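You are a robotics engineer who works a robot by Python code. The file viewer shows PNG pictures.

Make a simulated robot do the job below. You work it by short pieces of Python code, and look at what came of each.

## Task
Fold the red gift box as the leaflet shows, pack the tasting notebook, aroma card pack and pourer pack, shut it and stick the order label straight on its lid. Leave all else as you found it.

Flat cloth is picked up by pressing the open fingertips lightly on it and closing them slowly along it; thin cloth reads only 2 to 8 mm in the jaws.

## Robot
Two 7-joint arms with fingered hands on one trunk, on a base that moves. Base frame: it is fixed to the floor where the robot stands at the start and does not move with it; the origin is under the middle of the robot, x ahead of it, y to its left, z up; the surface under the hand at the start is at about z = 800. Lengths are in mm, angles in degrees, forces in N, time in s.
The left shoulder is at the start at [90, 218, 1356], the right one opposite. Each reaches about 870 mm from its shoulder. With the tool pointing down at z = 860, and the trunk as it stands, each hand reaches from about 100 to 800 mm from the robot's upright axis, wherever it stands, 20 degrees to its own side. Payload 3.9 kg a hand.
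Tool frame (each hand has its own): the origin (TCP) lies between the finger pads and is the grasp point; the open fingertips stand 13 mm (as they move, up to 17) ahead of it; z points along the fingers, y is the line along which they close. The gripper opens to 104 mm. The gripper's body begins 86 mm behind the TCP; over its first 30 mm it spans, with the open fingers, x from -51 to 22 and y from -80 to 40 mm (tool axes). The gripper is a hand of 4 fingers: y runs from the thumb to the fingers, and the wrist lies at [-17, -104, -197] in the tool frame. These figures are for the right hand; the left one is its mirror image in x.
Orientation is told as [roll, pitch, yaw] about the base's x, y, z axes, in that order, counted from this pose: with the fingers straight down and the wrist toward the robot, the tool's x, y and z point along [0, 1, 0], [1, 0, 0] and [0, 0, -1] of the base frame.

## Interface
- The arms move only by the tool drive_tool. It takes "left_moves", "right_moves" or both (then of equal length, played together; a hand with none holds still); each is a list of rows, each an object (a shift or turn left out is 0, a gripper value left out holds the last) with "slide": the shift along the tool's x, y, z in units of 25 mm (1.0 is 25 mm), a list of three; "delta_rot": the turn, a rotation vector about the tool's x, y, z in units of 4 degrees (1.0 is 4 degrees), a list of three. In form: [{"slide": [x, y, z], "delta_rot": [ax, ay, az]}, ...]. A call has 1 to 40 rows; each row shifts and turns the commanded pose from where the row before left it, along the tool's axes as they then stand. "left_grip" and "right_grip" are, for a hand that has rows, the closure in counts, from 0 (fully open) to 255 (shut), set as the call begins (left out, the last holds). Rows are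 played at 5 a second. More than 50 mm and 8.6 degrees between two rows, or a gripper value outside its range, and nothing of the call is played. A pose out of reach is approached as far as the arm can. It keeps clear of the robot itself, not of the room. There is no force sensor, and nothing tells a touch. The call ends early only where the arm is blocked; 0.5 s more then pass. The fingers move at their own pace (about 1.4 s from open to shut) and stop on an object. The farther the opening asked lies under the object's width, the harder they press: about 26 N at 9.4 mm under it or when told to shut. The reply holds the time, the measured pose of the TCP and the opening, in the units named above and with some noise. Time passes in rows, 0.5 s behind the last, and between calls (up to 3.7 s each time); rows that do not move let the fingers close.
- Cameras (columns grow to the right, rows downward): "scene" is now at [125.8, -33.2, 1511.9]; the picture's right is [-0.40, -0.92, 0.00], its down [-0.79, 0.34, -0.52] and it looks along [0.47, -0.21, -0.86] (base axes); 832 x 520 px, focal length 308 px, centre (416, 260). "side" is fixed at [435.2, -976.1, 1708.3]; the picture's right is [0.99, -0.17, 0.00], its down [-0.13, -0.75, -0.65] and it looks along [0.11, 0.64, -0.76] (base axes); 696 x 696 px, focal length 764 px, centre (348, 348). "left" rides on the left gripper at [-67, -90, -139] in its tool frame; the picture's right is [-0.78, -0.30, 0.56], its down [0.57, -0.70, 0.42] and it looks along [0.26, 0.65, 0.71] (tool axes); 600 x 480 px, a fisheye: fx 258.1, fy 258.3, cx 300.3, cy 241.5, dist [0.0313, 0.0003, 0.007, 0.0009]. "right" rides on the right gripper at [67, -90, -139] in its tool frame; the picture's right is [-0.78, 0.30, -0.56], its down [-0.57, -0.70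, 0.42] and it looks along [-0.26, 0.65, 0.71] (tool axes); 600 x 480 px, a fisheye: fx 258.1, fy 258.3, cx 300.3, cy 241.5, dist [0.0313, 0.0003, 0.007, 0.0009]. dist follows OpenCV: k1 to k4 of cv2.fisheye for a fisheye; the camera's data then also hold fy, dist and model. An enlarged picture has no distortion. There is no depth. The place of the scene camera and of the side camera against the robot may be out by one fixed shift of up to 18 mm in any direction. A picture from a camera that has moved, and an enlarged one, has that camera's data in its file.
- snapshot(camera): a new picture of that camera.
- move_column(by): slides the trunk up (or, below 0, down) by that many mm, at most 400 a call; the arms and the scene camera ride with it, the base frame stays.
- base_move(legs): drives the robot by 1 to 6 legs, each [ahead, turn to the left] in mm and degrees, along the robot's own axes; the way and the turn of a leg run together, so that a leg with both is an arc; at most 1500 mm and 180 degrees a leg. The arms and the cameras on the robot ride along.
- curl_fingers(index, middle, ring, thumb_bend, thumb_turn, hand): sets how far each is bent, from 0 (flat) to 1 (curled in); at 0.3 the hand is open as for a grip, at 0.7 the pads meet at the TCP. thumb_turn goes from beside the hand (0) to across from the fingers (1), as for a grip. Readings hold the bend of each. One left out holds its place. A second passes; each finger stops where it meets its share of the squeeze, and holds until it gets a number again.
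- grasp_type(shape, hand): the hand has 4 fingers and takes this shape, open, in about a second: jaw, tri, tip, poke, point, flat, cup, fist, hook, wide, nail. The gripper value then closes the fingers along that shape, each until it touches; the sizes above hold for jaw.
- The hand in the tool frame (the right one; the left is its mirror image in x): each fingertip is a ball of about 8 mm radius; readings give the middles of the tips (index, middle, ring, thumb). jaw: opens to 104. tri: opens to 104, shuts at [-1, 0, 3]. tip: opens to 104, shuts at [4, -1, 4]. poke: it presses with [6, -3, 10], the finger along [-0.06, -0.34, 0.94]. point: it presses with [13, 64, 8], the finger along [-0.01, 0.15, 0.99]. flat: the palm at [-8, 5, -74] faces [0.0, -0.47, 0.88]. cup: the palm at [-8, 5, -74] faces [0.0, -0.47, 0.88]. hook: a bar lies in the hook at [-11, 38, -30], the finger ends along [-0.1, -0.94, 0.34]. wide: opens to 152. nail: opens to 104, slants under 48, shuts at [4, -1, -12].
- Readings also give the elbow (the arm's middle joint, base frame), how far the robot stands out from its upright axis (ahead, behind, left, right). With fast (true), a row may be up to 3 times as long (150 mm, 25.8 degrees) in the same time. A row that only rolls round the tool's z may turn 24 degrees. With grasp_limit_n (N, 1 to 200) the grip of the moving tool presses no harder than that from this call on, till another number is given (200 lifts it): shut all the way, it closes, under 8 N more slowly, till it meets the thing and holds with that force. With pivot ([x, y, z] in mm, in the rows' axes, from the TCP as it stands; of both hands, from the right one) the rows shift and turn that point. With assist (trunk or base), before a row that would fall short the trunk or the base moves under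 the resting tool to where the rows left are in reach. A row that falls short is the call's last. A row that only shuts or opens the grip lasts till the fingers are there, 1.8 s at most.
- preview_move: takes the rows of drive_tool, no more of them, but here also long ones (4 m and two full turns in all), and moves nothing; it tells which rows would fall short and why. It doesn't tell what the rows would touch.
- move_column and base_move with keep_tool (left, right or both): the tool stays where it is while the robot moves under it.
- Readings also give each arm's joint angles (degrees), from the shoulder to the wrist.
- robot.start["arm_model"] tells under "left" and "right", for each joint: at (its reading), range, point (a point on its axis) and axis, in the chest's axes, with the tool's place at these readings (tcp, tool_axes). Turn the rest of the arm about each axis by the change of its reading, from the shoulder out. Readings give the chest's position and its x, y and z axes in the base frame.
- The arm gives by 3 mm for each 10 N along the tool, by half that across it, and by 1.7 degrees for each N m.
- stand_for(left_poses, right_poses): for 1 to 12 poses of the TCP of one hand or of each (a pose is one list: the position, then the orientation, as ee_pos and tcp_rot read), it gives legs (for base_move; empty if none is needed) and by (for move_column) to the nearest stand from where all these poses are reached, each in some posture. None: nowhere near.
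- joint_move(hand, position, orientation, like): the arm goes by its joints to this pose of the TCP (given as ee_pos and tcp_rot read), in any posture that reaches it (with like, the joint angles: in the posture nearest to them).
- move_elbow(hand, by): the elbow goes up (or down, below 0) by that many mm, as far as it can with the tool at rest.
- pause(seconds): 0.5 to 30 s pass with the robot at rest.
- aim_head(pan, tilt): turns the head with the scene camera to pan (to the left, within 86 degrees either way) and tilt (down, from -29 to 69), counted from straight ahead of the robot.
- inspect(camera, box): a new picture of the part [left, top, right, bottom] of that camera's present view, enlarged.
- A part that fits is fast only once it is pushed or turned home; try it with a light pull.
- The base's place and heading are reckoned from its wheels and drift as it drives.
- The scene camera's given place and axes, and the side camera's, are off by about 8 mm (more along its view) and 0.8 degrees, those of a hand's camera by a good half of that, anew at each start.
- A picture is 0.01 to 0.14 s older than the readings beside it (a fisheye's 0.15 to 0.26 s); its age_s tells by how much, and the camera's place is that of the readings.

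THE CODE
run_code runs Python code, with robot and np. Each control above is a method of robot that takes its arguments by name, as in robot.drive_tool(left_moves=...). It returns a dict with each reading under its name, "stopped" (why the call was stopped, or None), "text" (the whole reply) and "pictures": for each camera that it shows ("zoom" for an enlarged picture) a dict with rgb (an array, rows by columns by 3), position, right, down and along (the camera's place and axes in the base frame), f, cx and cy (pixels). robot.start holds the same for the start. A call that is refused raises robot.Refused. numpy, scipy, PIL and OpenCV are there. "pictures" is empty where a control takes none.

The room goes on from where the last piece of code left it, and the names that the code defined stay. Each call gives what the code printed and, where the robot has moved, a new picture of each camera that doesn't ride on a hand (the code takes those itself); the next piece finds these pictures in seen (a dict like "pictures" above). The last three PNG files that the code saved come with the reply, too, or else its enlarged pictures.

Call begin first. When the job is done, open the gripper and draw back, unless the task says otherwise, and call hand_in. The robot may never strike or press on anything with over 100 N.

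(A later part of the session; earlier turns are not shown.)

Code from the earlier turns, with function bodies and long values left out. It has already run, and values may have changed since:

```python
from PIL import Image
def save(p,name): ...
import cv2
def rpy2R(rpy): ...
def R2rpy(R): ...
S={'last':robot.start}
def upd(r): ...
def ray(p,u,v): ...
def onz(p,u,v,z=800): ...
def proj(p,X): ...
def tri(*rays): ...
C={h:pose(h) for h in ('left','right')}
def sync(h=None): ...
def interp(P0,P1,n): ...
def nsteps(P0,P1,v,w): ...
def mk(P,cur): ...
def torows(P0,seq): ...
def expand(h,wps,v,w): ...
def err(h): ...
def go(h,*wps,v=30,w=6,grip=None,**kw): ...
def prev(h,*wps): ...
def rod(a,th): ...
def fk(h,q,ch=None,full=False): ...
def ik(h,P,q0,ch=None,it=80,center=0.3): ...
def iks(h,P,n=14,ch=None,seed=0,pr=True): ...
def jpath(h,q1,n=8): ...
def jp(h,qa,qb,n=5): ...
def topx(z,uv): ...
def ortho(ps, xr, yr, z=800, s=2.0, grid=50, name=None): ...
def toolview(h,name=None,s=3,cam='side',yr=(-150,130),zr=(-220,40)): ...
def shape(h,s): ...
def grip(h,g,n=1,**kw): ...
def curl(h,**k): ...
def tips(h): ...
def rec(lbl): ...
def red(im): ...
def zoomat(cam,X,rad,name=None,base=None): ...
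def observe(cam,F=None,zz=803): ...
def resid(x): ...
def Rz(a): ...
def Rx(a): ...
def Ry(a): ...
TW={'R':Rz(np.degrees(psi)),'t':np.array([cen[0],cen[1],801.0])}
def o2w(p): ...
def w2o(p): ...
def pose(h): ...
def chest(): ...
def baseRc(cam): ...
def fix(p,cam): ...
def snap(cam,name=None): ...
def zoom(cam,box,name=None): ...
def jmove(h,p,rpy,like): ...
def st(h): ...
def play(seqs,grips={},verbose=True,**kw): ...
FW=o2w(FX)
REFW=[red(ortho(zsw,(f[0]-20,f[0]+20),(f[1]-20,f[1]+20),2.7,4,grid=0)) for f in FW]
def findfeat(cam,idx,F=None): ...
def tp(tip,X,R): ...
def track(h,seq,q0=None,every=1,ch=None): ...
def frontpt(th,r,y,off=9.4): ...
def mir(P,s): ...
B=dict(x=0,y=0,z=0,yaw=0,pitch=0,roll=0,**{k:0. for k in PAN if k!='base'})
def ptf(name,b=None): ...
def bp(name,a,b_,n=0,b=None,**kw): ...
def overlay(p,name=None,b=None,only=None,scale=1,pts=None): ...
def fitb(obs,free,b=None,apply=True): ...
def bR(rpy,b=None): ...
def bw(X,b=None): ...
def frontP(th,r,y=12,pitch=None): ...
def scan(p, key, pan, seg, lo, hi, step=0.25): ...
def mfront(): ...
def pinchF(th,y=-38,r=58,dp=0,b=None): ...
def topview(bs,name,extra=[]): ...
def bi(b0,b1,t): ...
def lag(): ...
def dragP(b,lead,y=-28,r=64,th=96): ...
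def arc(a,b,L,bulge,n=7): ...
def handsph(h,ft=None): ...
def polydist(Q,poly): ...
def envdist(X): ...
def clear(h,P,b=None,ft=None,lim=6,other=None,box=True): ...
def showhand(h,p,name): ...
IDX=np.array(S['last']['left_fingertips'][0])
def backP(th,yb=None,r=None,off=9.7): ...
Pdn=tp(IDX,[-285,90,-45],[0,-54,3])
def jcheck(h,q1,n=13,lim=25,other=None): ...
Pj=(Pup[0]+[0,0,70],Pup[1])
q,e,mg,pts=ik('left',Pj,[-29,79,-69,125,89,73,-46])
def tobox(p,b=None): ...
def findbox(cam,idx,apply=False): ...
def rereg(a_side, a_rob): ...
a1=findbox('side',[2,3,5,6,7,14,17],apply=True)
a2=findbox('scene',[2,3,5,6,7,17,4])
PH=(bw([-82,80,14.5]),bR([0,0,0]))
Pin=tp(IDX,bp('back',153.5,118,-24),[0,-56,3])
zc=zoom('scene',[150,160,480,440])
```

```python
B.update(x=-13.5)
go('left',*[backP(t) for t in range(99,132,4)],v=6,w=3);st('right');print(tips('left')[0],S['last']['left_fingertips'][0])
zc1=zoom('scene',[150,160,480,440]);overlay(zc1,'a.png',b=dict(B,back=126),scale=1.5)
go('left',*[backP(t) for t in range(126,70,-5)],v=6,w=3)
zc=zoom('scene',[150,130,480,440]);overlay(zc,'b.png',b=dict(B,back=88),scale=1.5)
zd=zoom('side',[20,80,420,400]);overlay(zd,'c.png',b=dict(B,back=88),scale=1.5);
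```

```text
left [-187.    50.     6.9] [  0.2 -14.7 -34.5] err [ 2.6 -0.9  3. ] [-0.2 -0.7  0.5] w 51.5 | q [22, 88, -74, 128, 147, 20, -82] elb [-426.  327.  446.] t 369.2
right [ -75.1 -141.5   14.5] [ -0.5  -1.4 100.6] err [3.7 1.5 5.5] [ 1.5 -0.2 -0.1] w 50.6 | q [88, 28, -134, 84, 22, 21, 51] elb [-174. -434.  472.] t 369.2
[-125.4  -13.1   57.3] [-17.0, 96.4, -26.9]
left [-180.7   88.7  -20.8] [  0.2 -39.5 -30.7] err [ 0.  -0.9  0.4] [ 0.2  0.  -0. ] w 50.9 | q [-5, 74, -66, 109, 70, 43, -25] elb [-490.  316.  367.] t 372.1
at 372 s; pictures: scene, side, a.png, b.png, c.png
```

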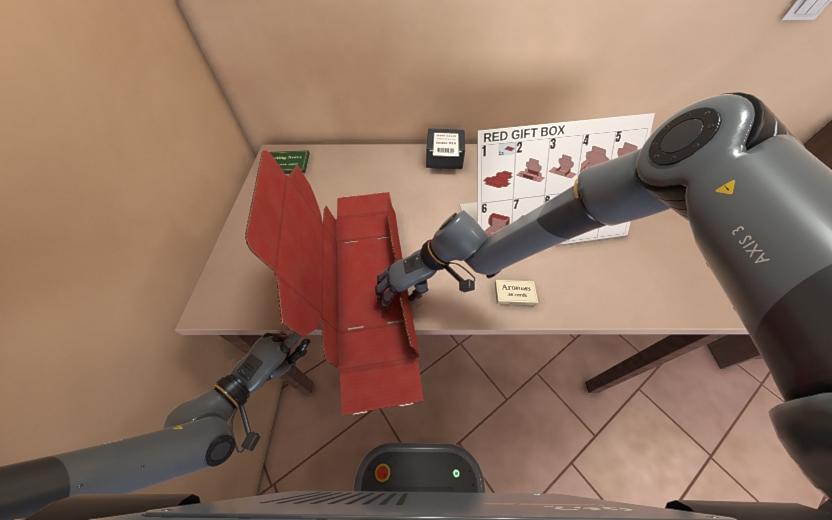

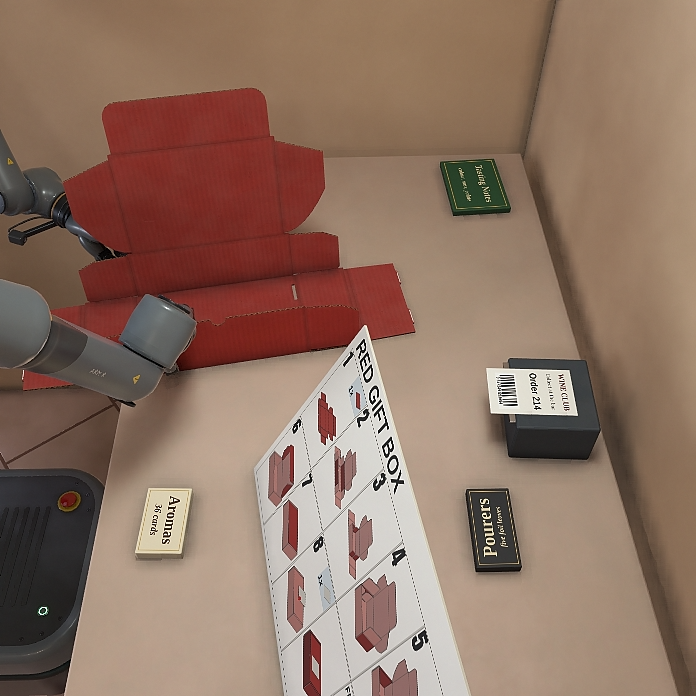

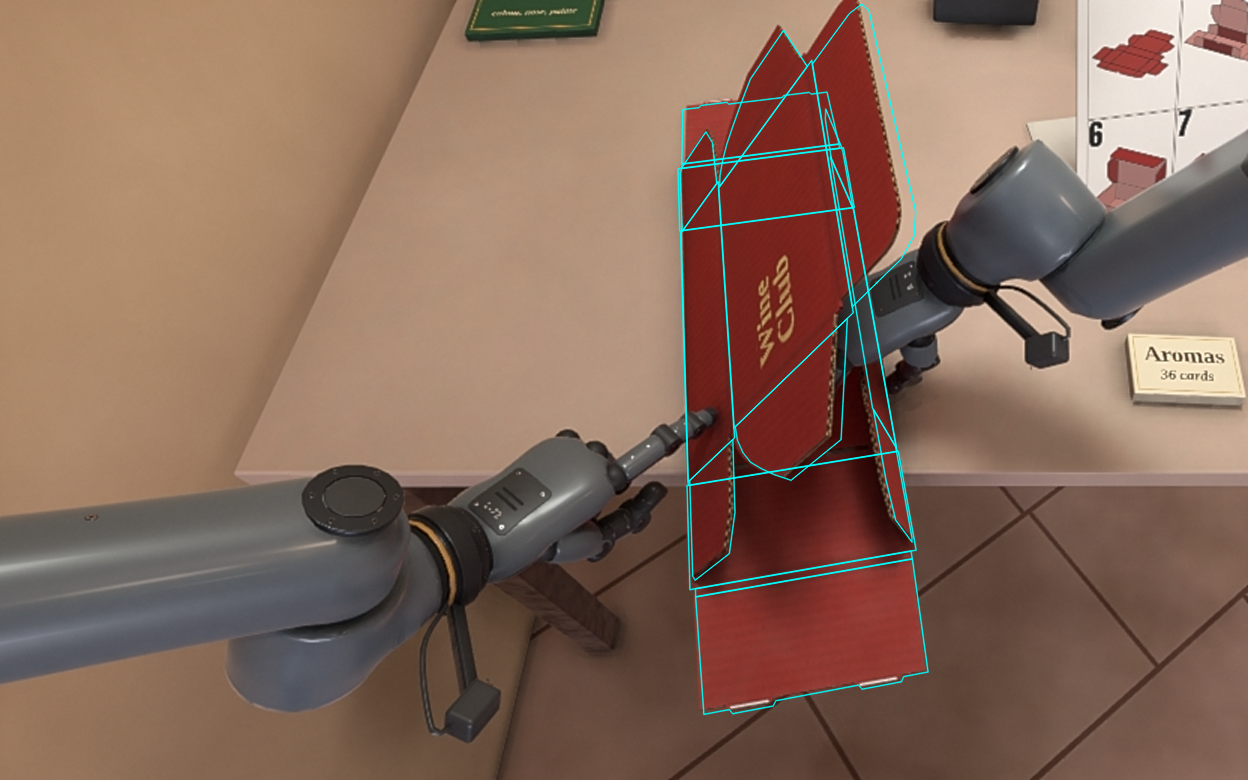

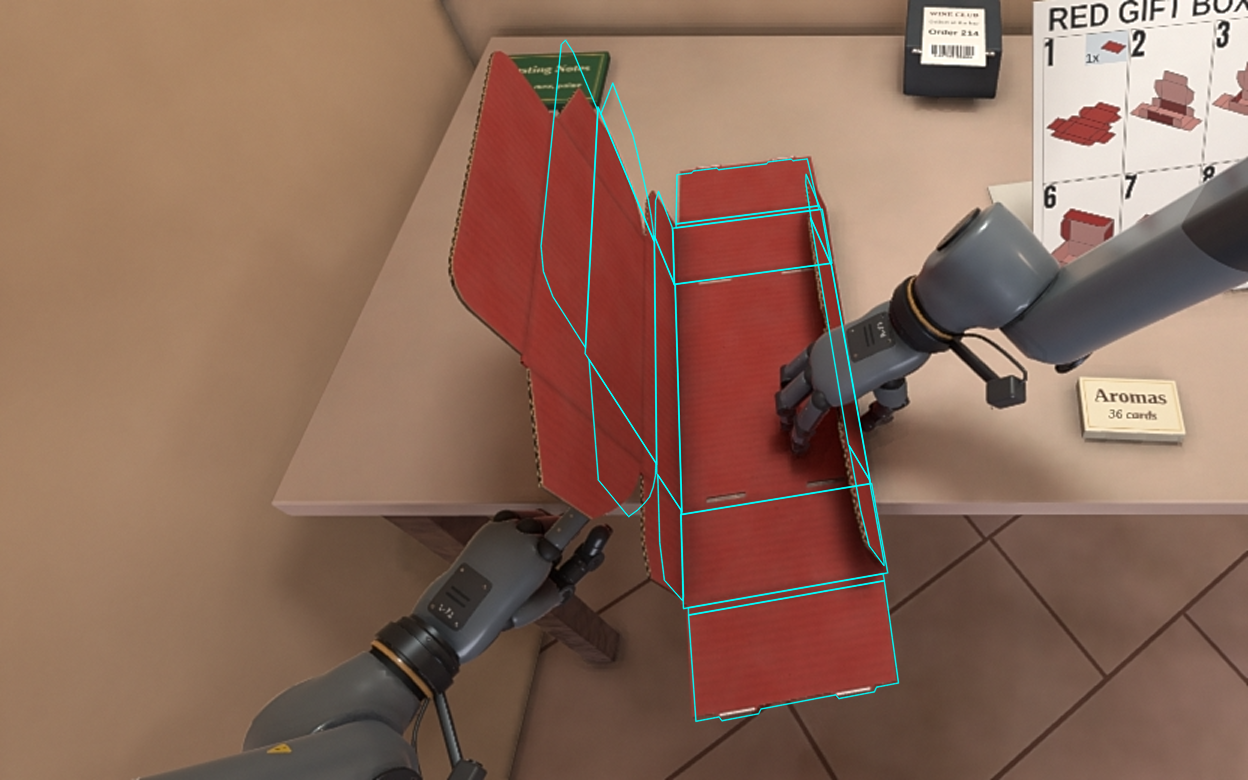

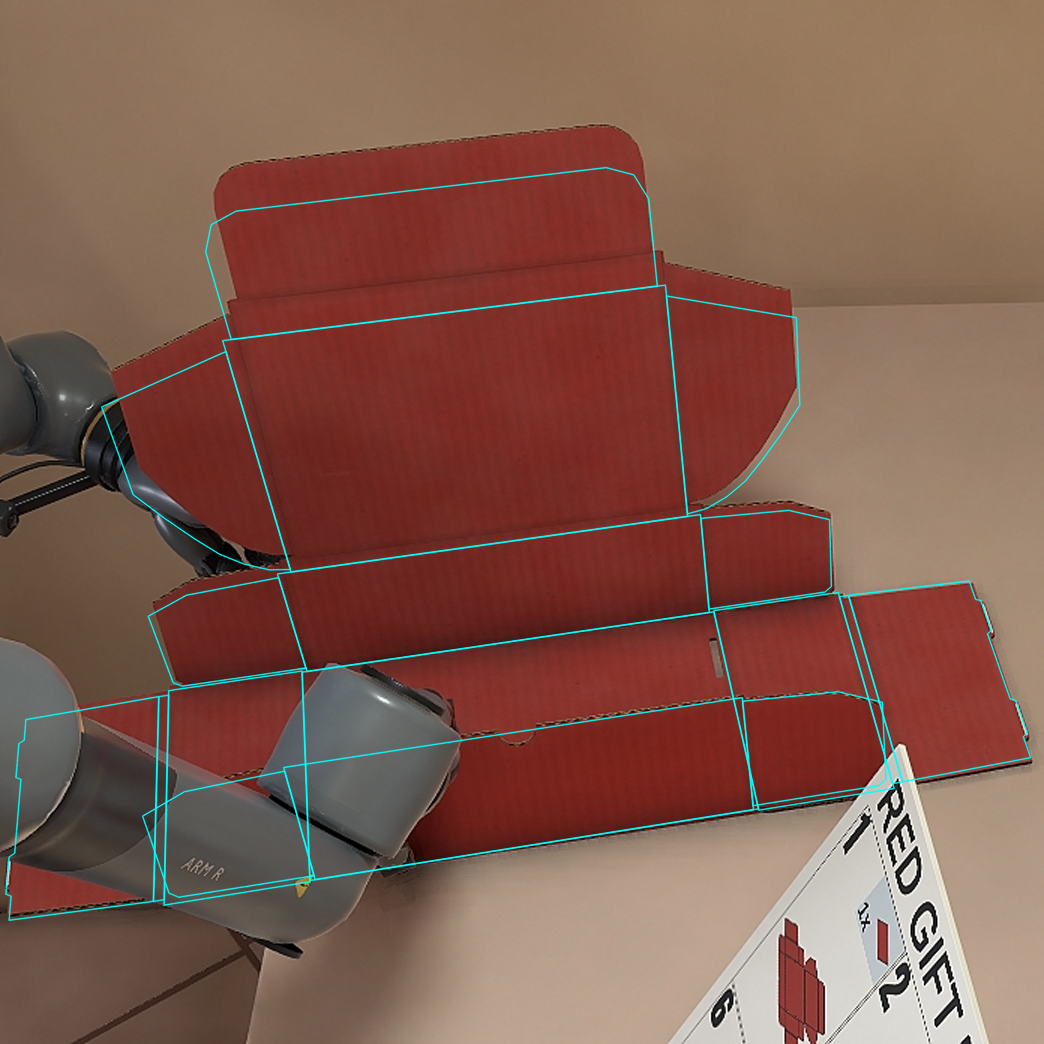

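```python
def mback(lo=55,hi=135):
    z=zoom('scene',[220,130,440,360]);return scan(z,'back','tuck',[(406,90),(406,-90)],lo,hi,0.2)
print('on finger?',mback())
go('left',backP(63),v=6,w=3,verbose=False);print('free',mback())
go('left',*[backP(t) for t in range(71,132,5)],v=7,w=3)
for i in range(3):
    print('held',mback(),S['last']['t'],S['last']['left_fingertips'][0],err('left')[0]);upd(robot.pause(seconds=3))
go('left',*[backP(t) for t in range(126,65,-5)],v=6,w=3)
print('free',mback());upd(robot.pause(seconds=3));print(mback())
zc=zoom('scene',[150,130,480,440]);overlay(zc,'b.png',b=dict(B,back=88),scale=1.5);
```

```text
on finger? 78.60000000000034
free 78.60000000000034
left [-189.8   50.5    3.7] [  0.1 -14.1 -34.7] err [-0.2 -0.4 -0.2] [ 0.  -0.1  0.3] w 55.0 | q [19, 88, -71, 127, 150, 18, -86] elb [-427.  327.  442.] t 376.0
held 124.60000000000099 376.0 [-17.1, 100.0, -29.0] [-0.2 -0.4 -0.2]
held 123.80000000000098 379.0 [-17.3, 101.8, -33.2] [-0.1 -0.2  0. ]
held 126.60000000000102 382.0 [-16.0, 93.7, -22.1] [-0.1 -0.1  0.1]
left [-181.3   91.9  -27.1] [  0.4 -41.5 -29.5] err [-1.2 -0.4 -1.6] [ 0.3 -0.1  0.2] w 50.6 | q [-10, 71, -60, 107, 66, 43, -23] elb [-508.  307.  352.] t 388.2
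free 101.40000000000066
101.40000000000066
at 391 s; pictures: scene, side, b.png
```

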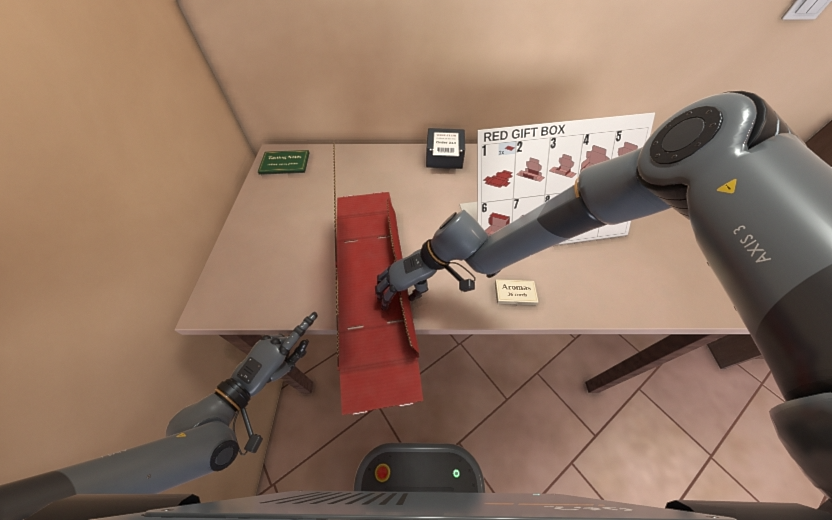

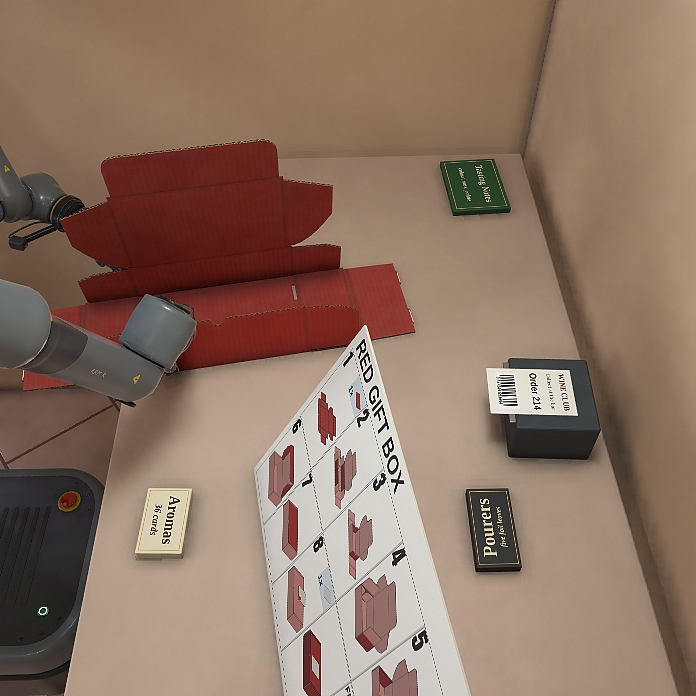

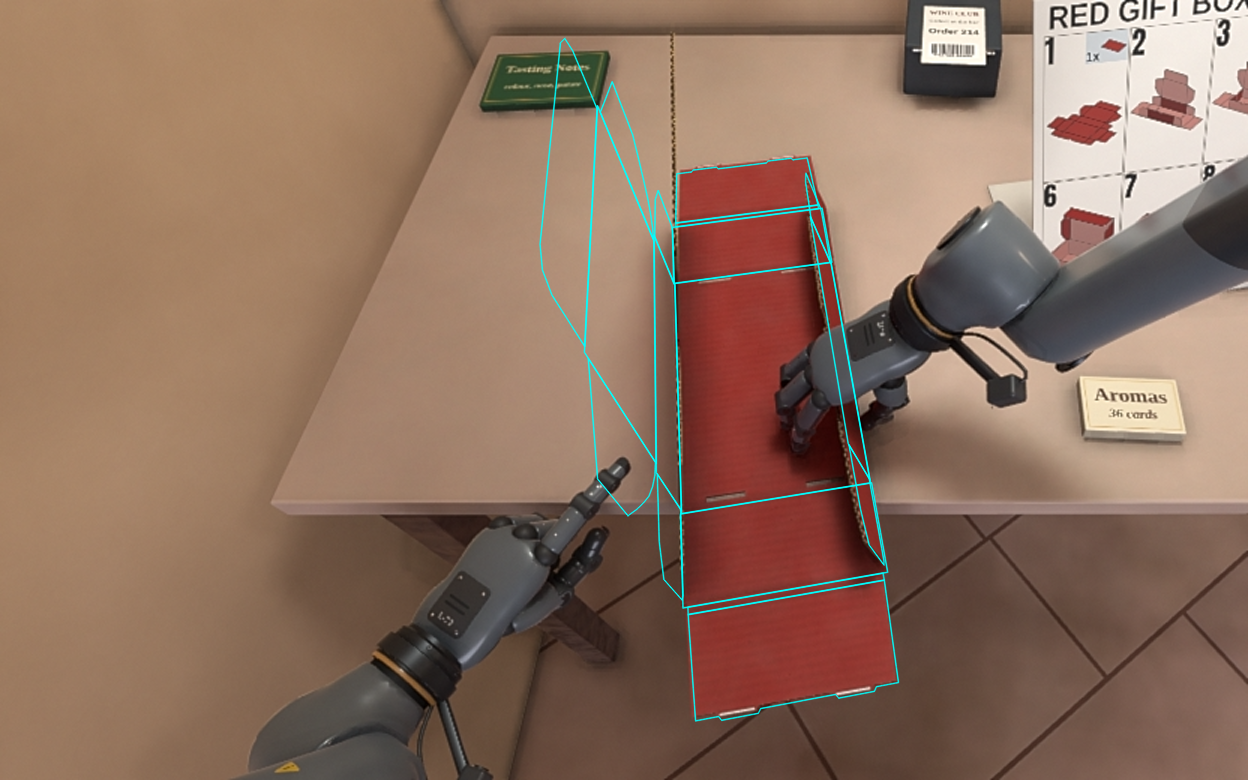

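```python
B['back']=101.4;B['front']=102.2
def fR(ps,ep,roll=0):   # left or right index pointing with heading ps and elevation ep
    return Rz(ps)@Ry(-ep)@Rx(roll)@Ry(ep)@rpy2R([0,-(42+ep),0])
def unbackP(th,r=72,yb=108): return tp(IDX,bp('back',84.5+r,yb,9.7,back=th),fR(33,-30))
oth=('right',pose('right'),None)
W1=tp(IDX,bw([130,245,90]),fR(-15,-10));W2=tp(IDX,bw([30,250,110]),fR(25,-25));W3=tp(IDX,bw([35,135,85]),fR(33,-30))
seq=expand('left',[W1,W2,W3,unbackP(106)],25,6)
for i,P in enumerate(seq): 
    c=clear('left',P,other=oth,lim=10)
    if c: print(i,c)
for th in (101,90,75,70): print(th,clear('left',unbackP(th),b=dict(B,back=th),other=oth,lim=10))
track('left',seq+[unbackP(72)],every=4);
```

```text
20 {'ring/beL': 7}
21 {'idx/back': 6, 'idxtip/back': 6, 'idx/lid': 5, 'idxtip/lid': 9, 'idx/beL': 10, 'mid/beL': 4, 'ring/beL': -10, 'palm/duL': 4, 'idx/duL': 6, 'mid/duL': 4}
101 {'idx/back': 0, 'idxtip/back': 1, 'idx/lid': 0, 'idxtip/lid': 4, 'idx/beL': 6, 'mid/beL': -2, 'ring/beL': -5, 'palm/duL': 2, 'idx/duL': 0, 'idxtip/duL': 9, 'mid/duL': 2}
90 {'idx/back': 3, 'idxtip/back': 1, 'idx/lid': 2, 'idxtip/lid': 4, 'idx/beL': 8, 'mid/beL': -1, 'ring/beL': -4, 'palm/duL': 5, 'idx/duL': 3, 'idxtip/duL': 9, 'mid/duL': 3}
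75 {'idx/back': 6, 'idxtip/back': 1, 'idx/lid': 5, 'idxtip/lid': 4, 'idx/beL': 10, 'mid/beL': 0, 'ring/beL': -2, 'palm/duL': 7, 'idx/duL': 6, 'idxtip/duL': 9, 'mid/duL': 9}
70 {'idx/back': 7, 'idxtip/back': 1, 'idx/lid': 6, 'idxtip/lid': 4, 'mid/beL': 0, 'ring/beL': -1, 'palm/duL': 7, 'idx/duL': 7, 'idxtip/duL': 9}
0 [-15.  73. -58. 112.  69.  43. -28.] e0 mg32 el [-523.  312.  365.] wr [-379.  199.   63.]
4 [-26.  81. -60. 129.  85.  51. -46.] e0 mg15 el [-547.  322.  412.] wr [-476.  157.  108.]
8 [-27.  78. -67. 141. 102.  64. -66.] e0 mg3 el [-558.  316.  399.] wr [-525.   66.  152.]
10 [-27.  68. -67. 144. 112.  72. -79.] e9 mg0 el [-577.  294.  355.] wr [-523.   -0.  169.]
11 [-28.  61. -66. 144. 114.  76. -84.] e14 mg0 el [-592.  276.  330.] wr [-521.  -34.  177.]
12 [-30.  54. -66. 144. 114.  80. -89.] e12 mg0 el [-610.  250.  306.] wr [-515.  -69.  188.]
13 [-32.  45. -65. 144. 113.  84. -94.] e5 mg0 el [-629.  217.  284.] wr [-507. -103.  203.]
16 [ -34.   30.  -56.  141.  119.   84. -104.] e0 mg3 el [-642.  154.  249.] wr [-446. -136.  215.]
20 [ -28.   20.  -41.  134.  132.   81. -112.] e0 mg10 el [-611.  116.  218.] wr [-354. -124.  204.]
22 [ -31.   28.  -32.  137.  141.   77. -111.] e0 mg7 el [-619.  153.  236.] wr [-350.  -70.  200.]
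at 391 s; pictures: none, as the robot has not moved
```

```python
def unbP(th,r=185,yb=178): return tp(IDX,bp('back',84.5+r,yb,9.7,back=th),fR(22,8))
W1=tp(IDX,bw([130,240,120]),fR(-15,5));W2=tp(IDX,bp('back',269.5,225,9.7,back=108),fR(22,8))
seq=expand('left',[W1,W2,unbP(108)],25,6)
for i,P in enumerate(seq): 
    c=clear('left',P,other=oth,lim=10)
    if c: print(i,c)
for th in (101,69): print(th,clear('left',unbP(th),b=dict(B,back=th),other=oth,lim=10))
track('left',seq+[unbP(69)],every=4)
play({'left':seq})
go('left',*[unbP(t) for t in np.linspace(104,69,8)],v=20)
upd(robot.pause(seconds=1.5))
zd1=zoom('side',[20,80,420,400]);overlay(zd1,'a.png',b=dict(B,back=75),scale=1.5)
go('left',*[unbP(t) for t in np.linspace(74,106,6)],v=20)
print(mback())
zd=zoom('side',[20,80,420,400]);overlay(zd,'c.png',b=dict(B,back=90),scale=1.5);
```

```text
101 {'idx/duL': 1, 'idxtip/duL': 1}
69 {'idx/duL': 3, 'idxtip/duL': 0}
0 [-14.  72. -59. 110.  67.  45. -26.] e0 mg34 el [-522.  310.  360.] wr [-378.  200.   58.]
4 [-26.  76. -61. 122.  72.  59. -39.] e0 mg22 el [-557.  312.  386.] wr [-473.  158.   80.]
8 [-31.  67. -65. 131.  78.  70. -58.] e0 mg13 el [-590.  292.  359.] wr [-520.   59.  103.]
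12 [-35.  39. -65. 130.  76.  78. -81.] e0 mg14 el [-645.  189.  272.] wr [-502.  -99.  126.]
16 [-42.  49. -47. 137.  86.  74. -74.] e0 mg7 el [-654.  230.  319.] wr [-469.   -8.  135.]
left [-236.8  -66.4   84.7] [  0.7 -50.1  21.5] err [ 1.6 -3.2 -1. ] [0.5 0.1 0. ] w 50.6 | q [-34, 27, -59, 127, 78, 73, -87] elb [-647.  135.  244.] t 394.8
left [-261.7   58.9   88.5] [  0.6 -50.2  21.6] err [-0.5  0.6 -0.5] [ 0.4 -0.   0. ] w 50.5 | q [-44, 47, -46, 136, 84, 72, -74] elb [-665.  221.  324.] t 397.0
left [-240.3  -58.3   86.4] [  0.6 -50.2  21.7] err [-0.7 -1.1 -1.5] [ 0.4 -0.   0.1] w 50.5 | q [-35, 28, -58, 128, 78, 73, -86] elb [-650.  141.  249.] t 401.2
78.60000000000034
at 401 s; pictures: scene, side, a.png, c.png
```

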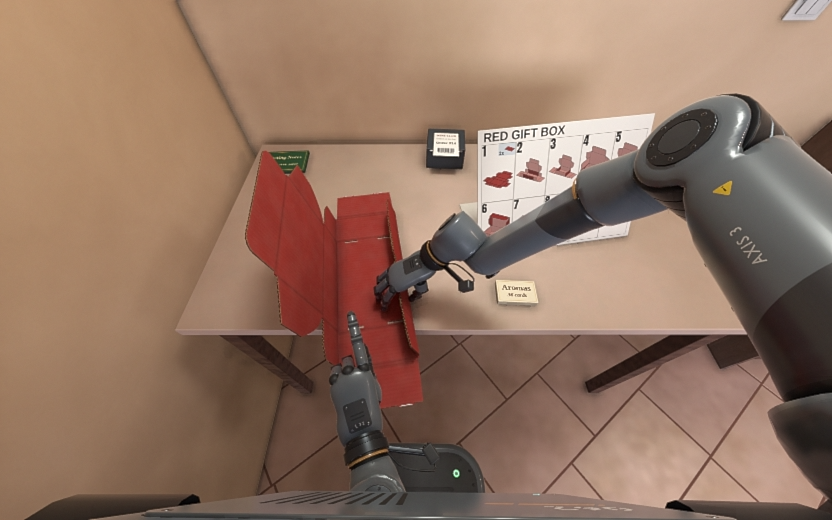

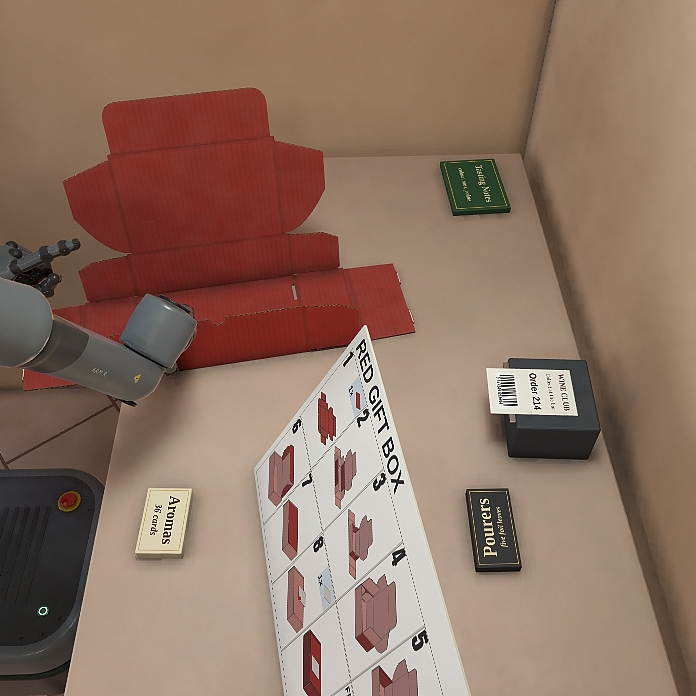

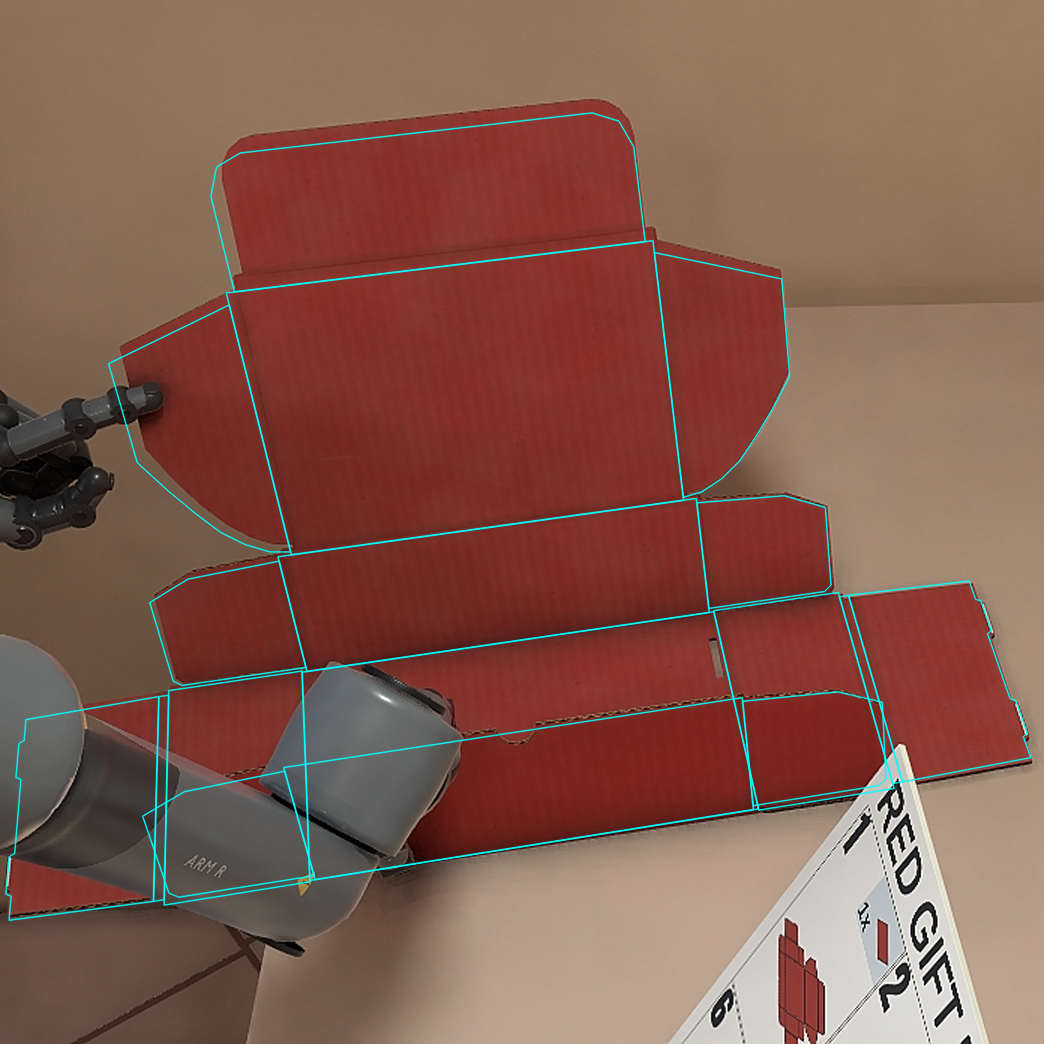

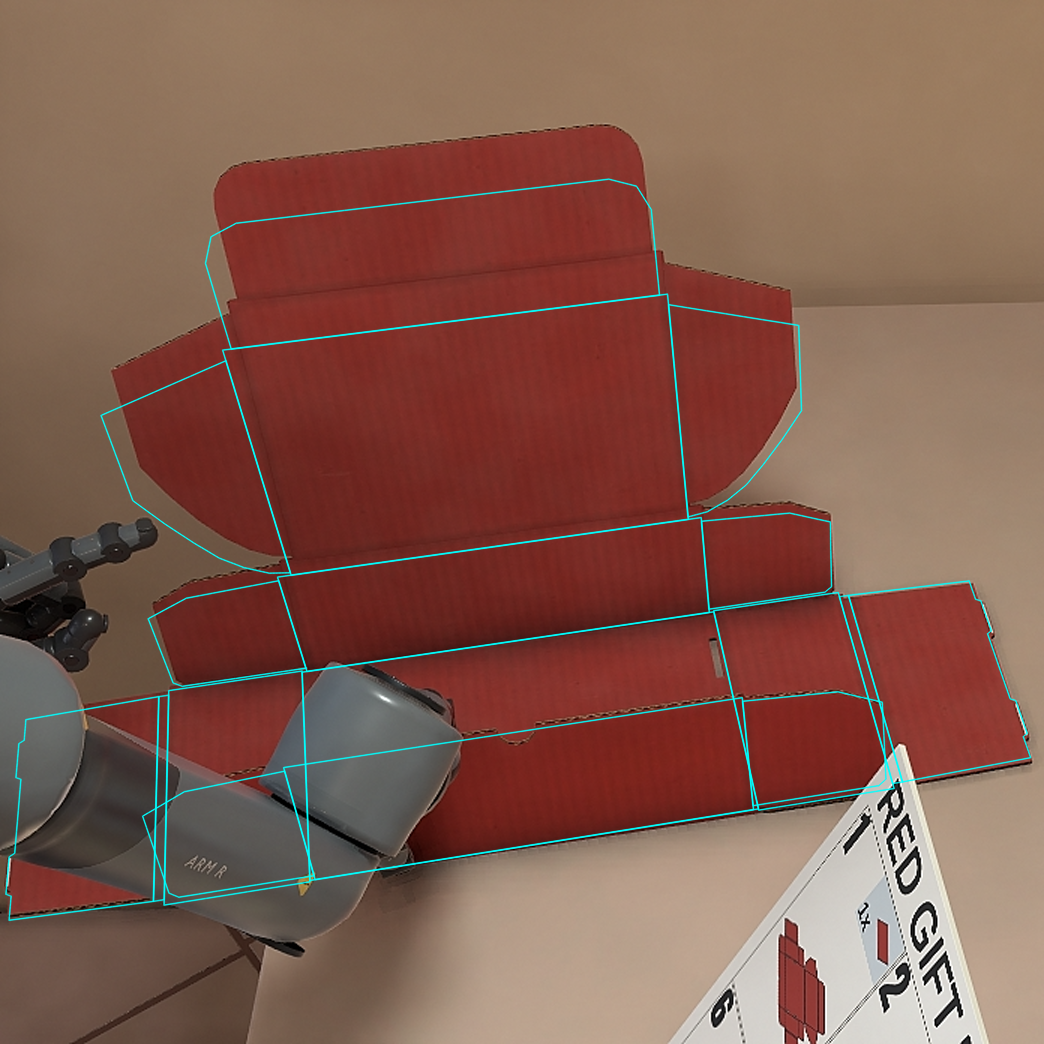

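```python
B['back']=78.6
oth=('right',pose('right'),None)
Wa=tp(IDX,bw([40,250,150]),fR(15,8));Wb=tp(IDX,bw([170,250,90]),fR(-20,0));Wc=tp(IDX,bw([165,150,55]),fR(-28,0))
seq=expand('left',[Wa,Wb,Wc,backP(72)],25,6)
for i,P in enumerate(seq): 
    c=clear('left',P,other=oth,lim=8)
    if c: print(i,c)
play({'left':seq})
go('left',*[backP(t) for t in range(78,119,5)],v=7,w=3)
for i in range(3):
    print('held',mback(),S['last']['t'],S['last']['left_fingertips'][0]);upd(robot.pause(seconds=3))
go('left',*[backP(t) for t in range(114,75,-4)],v=6,w=3)
print('free',mback())
```

```text
18 {'idxtip/back': 7}
left [-179.9   89.5  -20.1] [  0.1 -39.  -30.9] err [0.9 0.5 0.3] [ 0.2  0.1 -0. ] w 50.5 | q [-12, 72, -56, 109, 64, 38, -22] elb [-514.  312.  360.] t 405.5
left [-187.5   59.1    1.4] [  0.1 -19.2 -35. ] err [ 0.2  0.1 -1.1] [0.2 0.1 0. ] w 55.8 | q [0, 85, -54, 126, 132, 15, -75] elb [-468.  332.  421.] t 408.0
held 114.40000000000084 408.0 [-17.1, 101.0, -31.4]
held 114.80000000000085 411.4 [-15.4, 93.1, -20.5]
held 112.80000000000082 414.4 [-17.2, 101.5, -32.6]
left [-182.6   85.2  -16.6] [  0.2 -36.5 -32.6] err [-1.4 -0.5 -0.7] [ 0.3  0.2 -0.3] w 53.0 | q [-16, 72, -51, 112, 63, 32, -22] elb [-524.  308.  364.] t 420.0
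free 94.80000000000057
at 420 s; pictures: scene, side, 480_zoom.png, 482_zoom.png, 485_zoom.png
```

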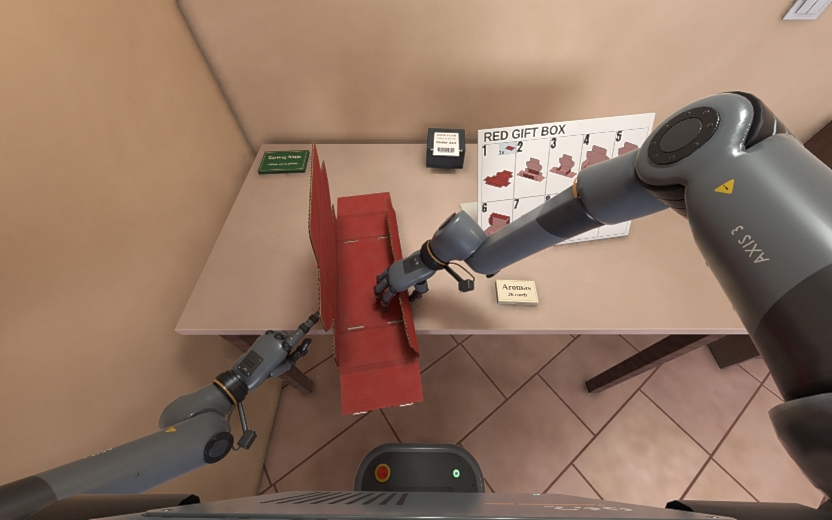

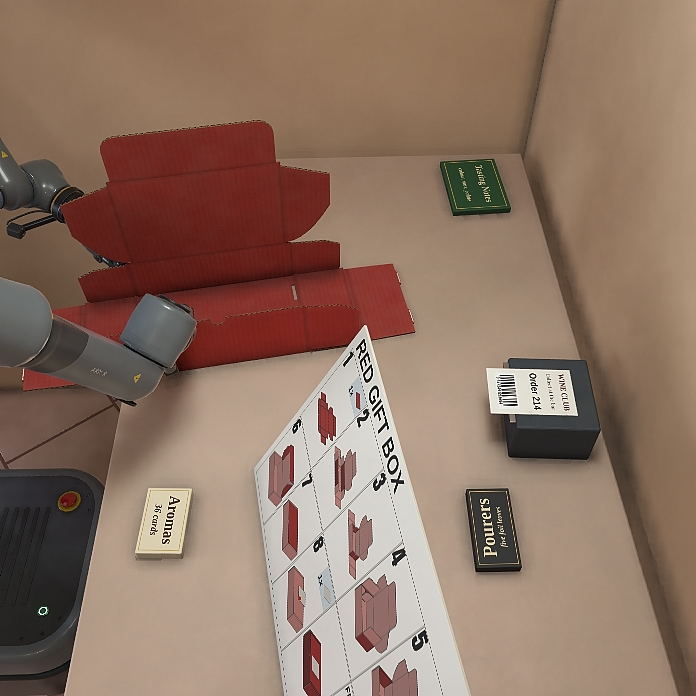

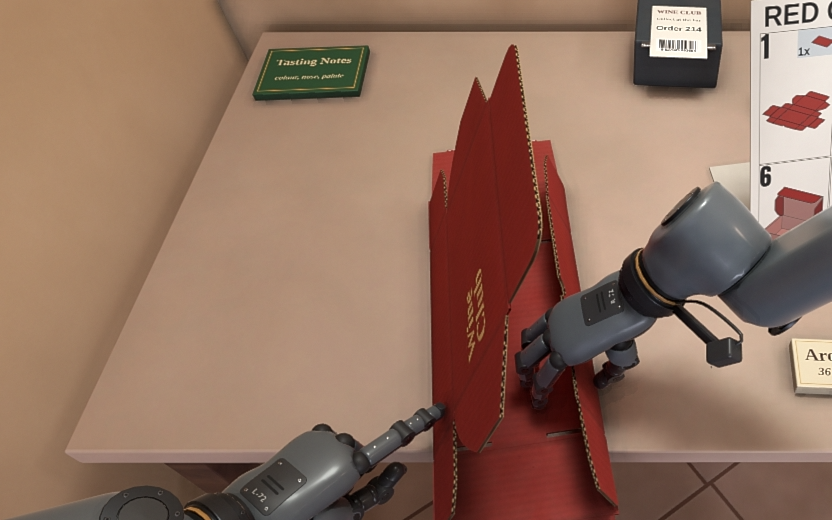

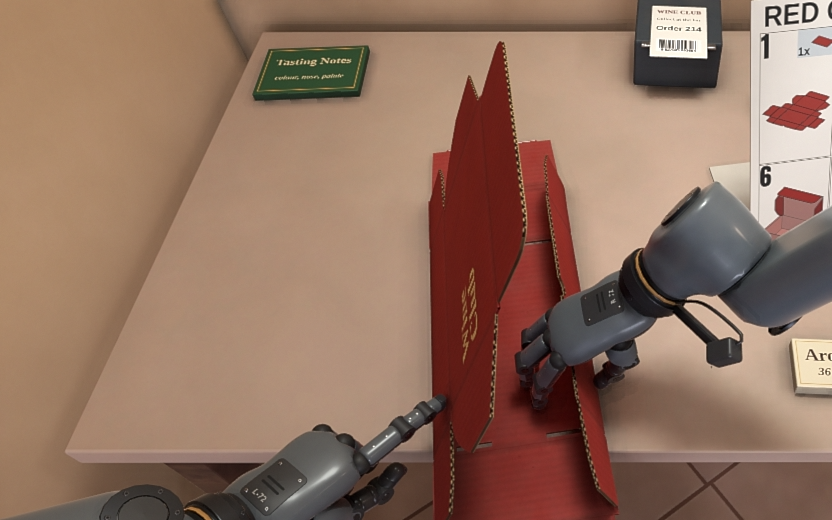

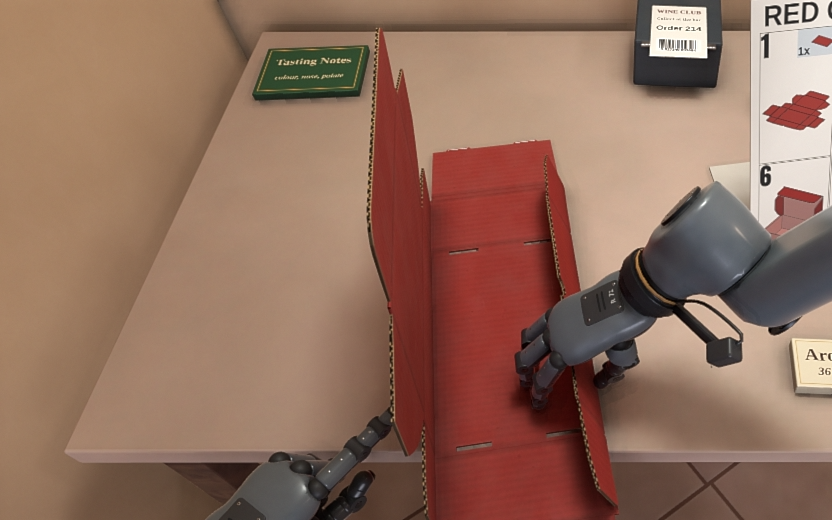

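```python
B['back']=94.8
W0=tp(IDX,bw([140,160,70]),fR(-25,0));W1=tp(IDX,bw([130,245,120]),fR(-15,5));W2=tp(IDX,bp('back',269.5,228,9.7,back=102),fR(20,8))
seq=expand('left',[W0,W1,W2,unbP(102)],25,6)
for i,P in enumerate(seq): 
    c=clear('left',P,other=oth,lim=8)
    if c: print(i,c)
play({'left':seq})
for tgt in (83,80,77.5,75):
    go('left',*[unbP(t) for t in np.linspace(96,tgt,5)],v=20,verbose=False)
    upd(robot.pause(seconds=1.0))
    go('left',*[unbP(t) for t in np.linspace(tgt+3,101,5)],v=20,verbose=False)
    m=mback();print(tgt,m)
    if m<89.5: break
B['back']=m
zd=zoom('side',[20,80,420,400]);overlay(zd,'c.png',scale=1.5);
```

```text
left [-241.   -47.9   89.1] [  0.6 -50.2  21.7] err [ 0.8 -2.8 -2.6] [ 0.4 -0.   0.1] w 53.0 | q [-42, 24, -54, 129, 73, 66, -84] elb [-678.  119.  264.] t 423.5
83 83.80000000000041
at 427 s; pictures: scene, side, c.png
```

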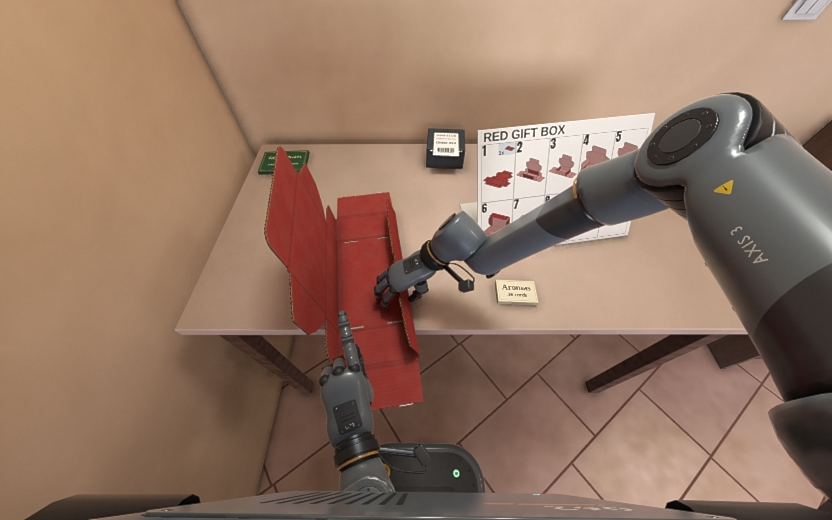

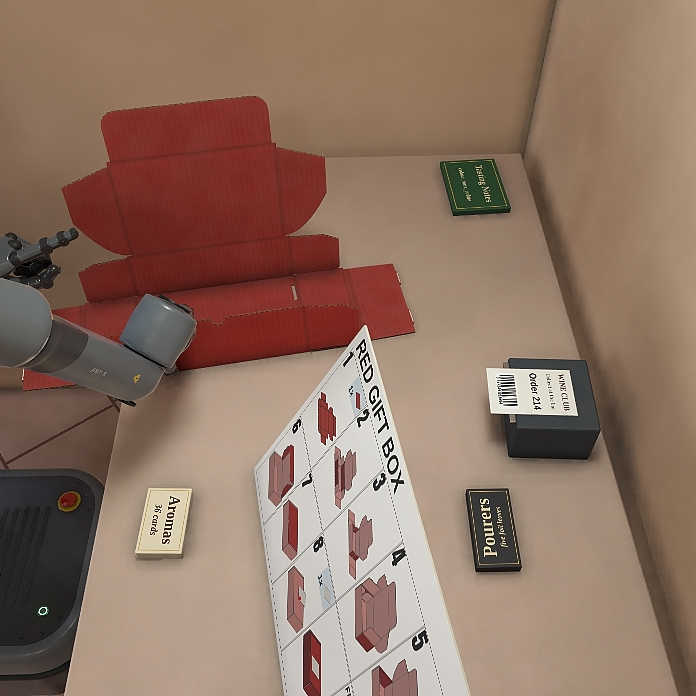

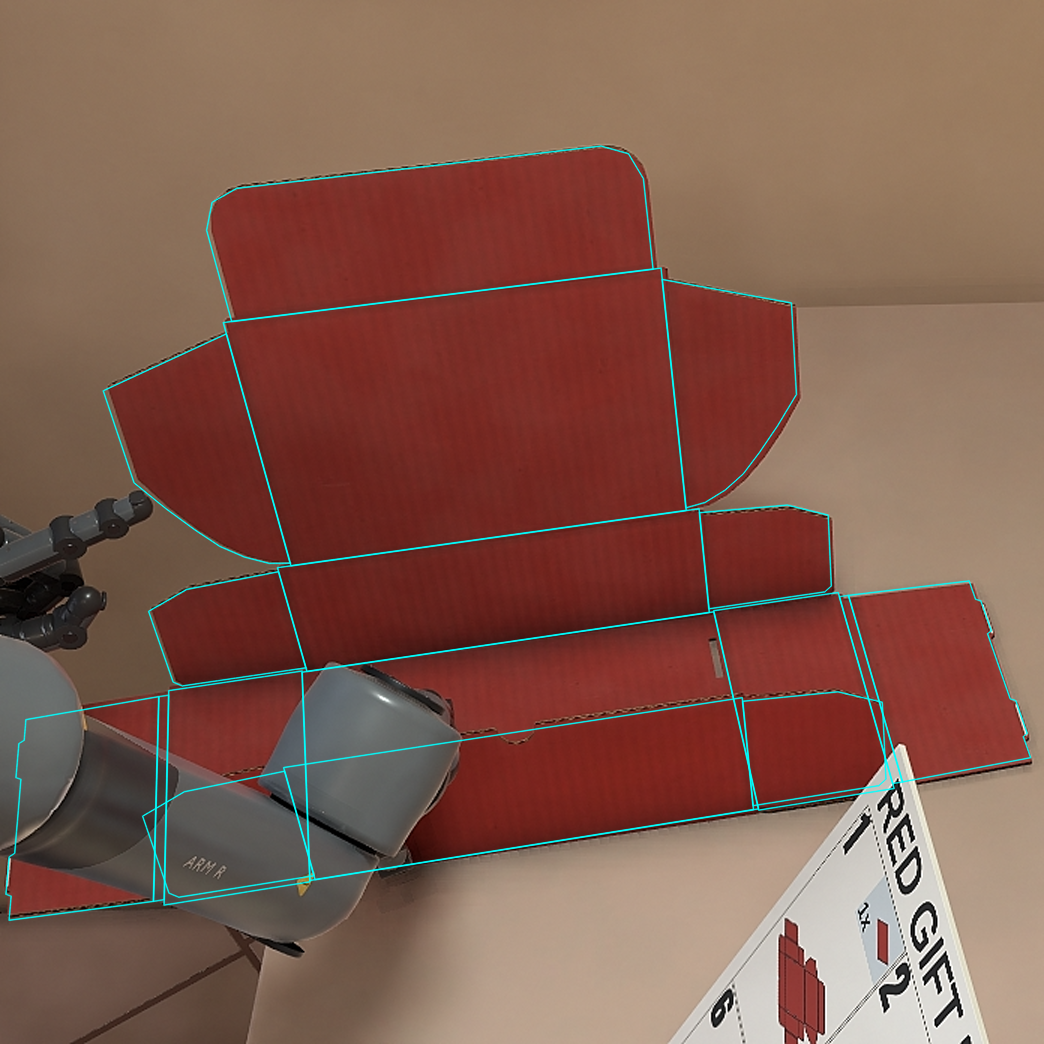

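```python
go('right',(C['right'][0]+[0,0,100],None),v=20)
shape('right','jaw');grip('right',100,n=3)
zd=zoom('side',[20,180,420,400]);overlay(zd,'a.png',scale=1.5)
PH=(bw([-5,55,14.5]),bR([0,0,0]))
print(clear('right',PH,lim=15))
def unfP(th,r=64,yb=113): return tp(IDX,bp('front',-84.5-r,yb,9.7,front=th),fR(-22,-15))
oth=('right',PH,None)
for th in (105,90,70,55): print(th,clear('left',unfP(th),b=dict(B,front=th),other=oth,lim=12))
W1=tp(IDX,bw([-10,240,130]),fR(-10,-10));W2=tp(IDX,bw([-25,170,80]),fR(-22,-15))
seq=expand('left',[W1,W2,unfP(112)],25,6)
for i,P in enumerate(seq): 
    c=clear('left',P,other=oth,lim=10)
    if c: print(i,c)
track('left',seq+[unfP(55)],every=4);
```

```text
right [ -77.5 -142.3  107. ] [  0.    0.1 100.7] err [ 1.3  0.6 -2. ] [-0.1 -0.   0. ] w 48.1 | q [104, 34, -137, 97, 21, 22, 59] elb [-178. -440.  558.] t 428.8
{'idx/table': 15, 'idxtip/table': 2, 'mid/table': 14, 'midtip/table': 2, 'ringtip/table': 5, 'thtip/table': 3, 'idx/base': 12, 'idxtip/base': -1, 'mid/base': 11, 'midtip/base': -1, 'ring/base': 14, 'ringtip/base': 3, 'thtip/base': 0, 'th/front': 3}
105 {'idx/front': 2, 'idxtip/front': -1, 'idx/feL': 4, 'idxtip/feL': 8}
90 {'idx/front': 6, 'idxtip/front': 0, 'idx/feL': 7, 'idxtip/feL': 9}
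70 {'idx/front': 10, 'idxtip/front': 1, 'idx/feL': 11, 'idxtip/feL': 9}
55 {'idxtip/front': 3, 'idxtip/feL': 10, 'thtip/feL': 9}
13 {'idxtip/front': 10, 'palm/beL': 7}
0 [-43.  31. -54. 133.  78.  64. -85.] e0 mg11 el [-679.  149.  277.] wr [-463.  -96.  144.]
4 [-36.  52. -58. 141.  95.  59. -88.] e0 mg3 el [-633.  241.  313.] wr [-494.  -46.  163.]
8 [-19.  65. -60. 141. 118.  51. -89.] e0 mg3 el [-547.  292.  332.] wr [-451.    1.  157.]
12 [  2.  63. -64. 129. 135.  43. -90.] e0 mg15 el [-463.  290.  318.] wr [-361.   14.  128.]
14 [ 11.  51. -68. 123. 142.  48. -97.] e0 mg21 el [-420.  250.  276.] wr [-329.  -52.  122.]
at 431 s; pictures: scene, side, a.png
```

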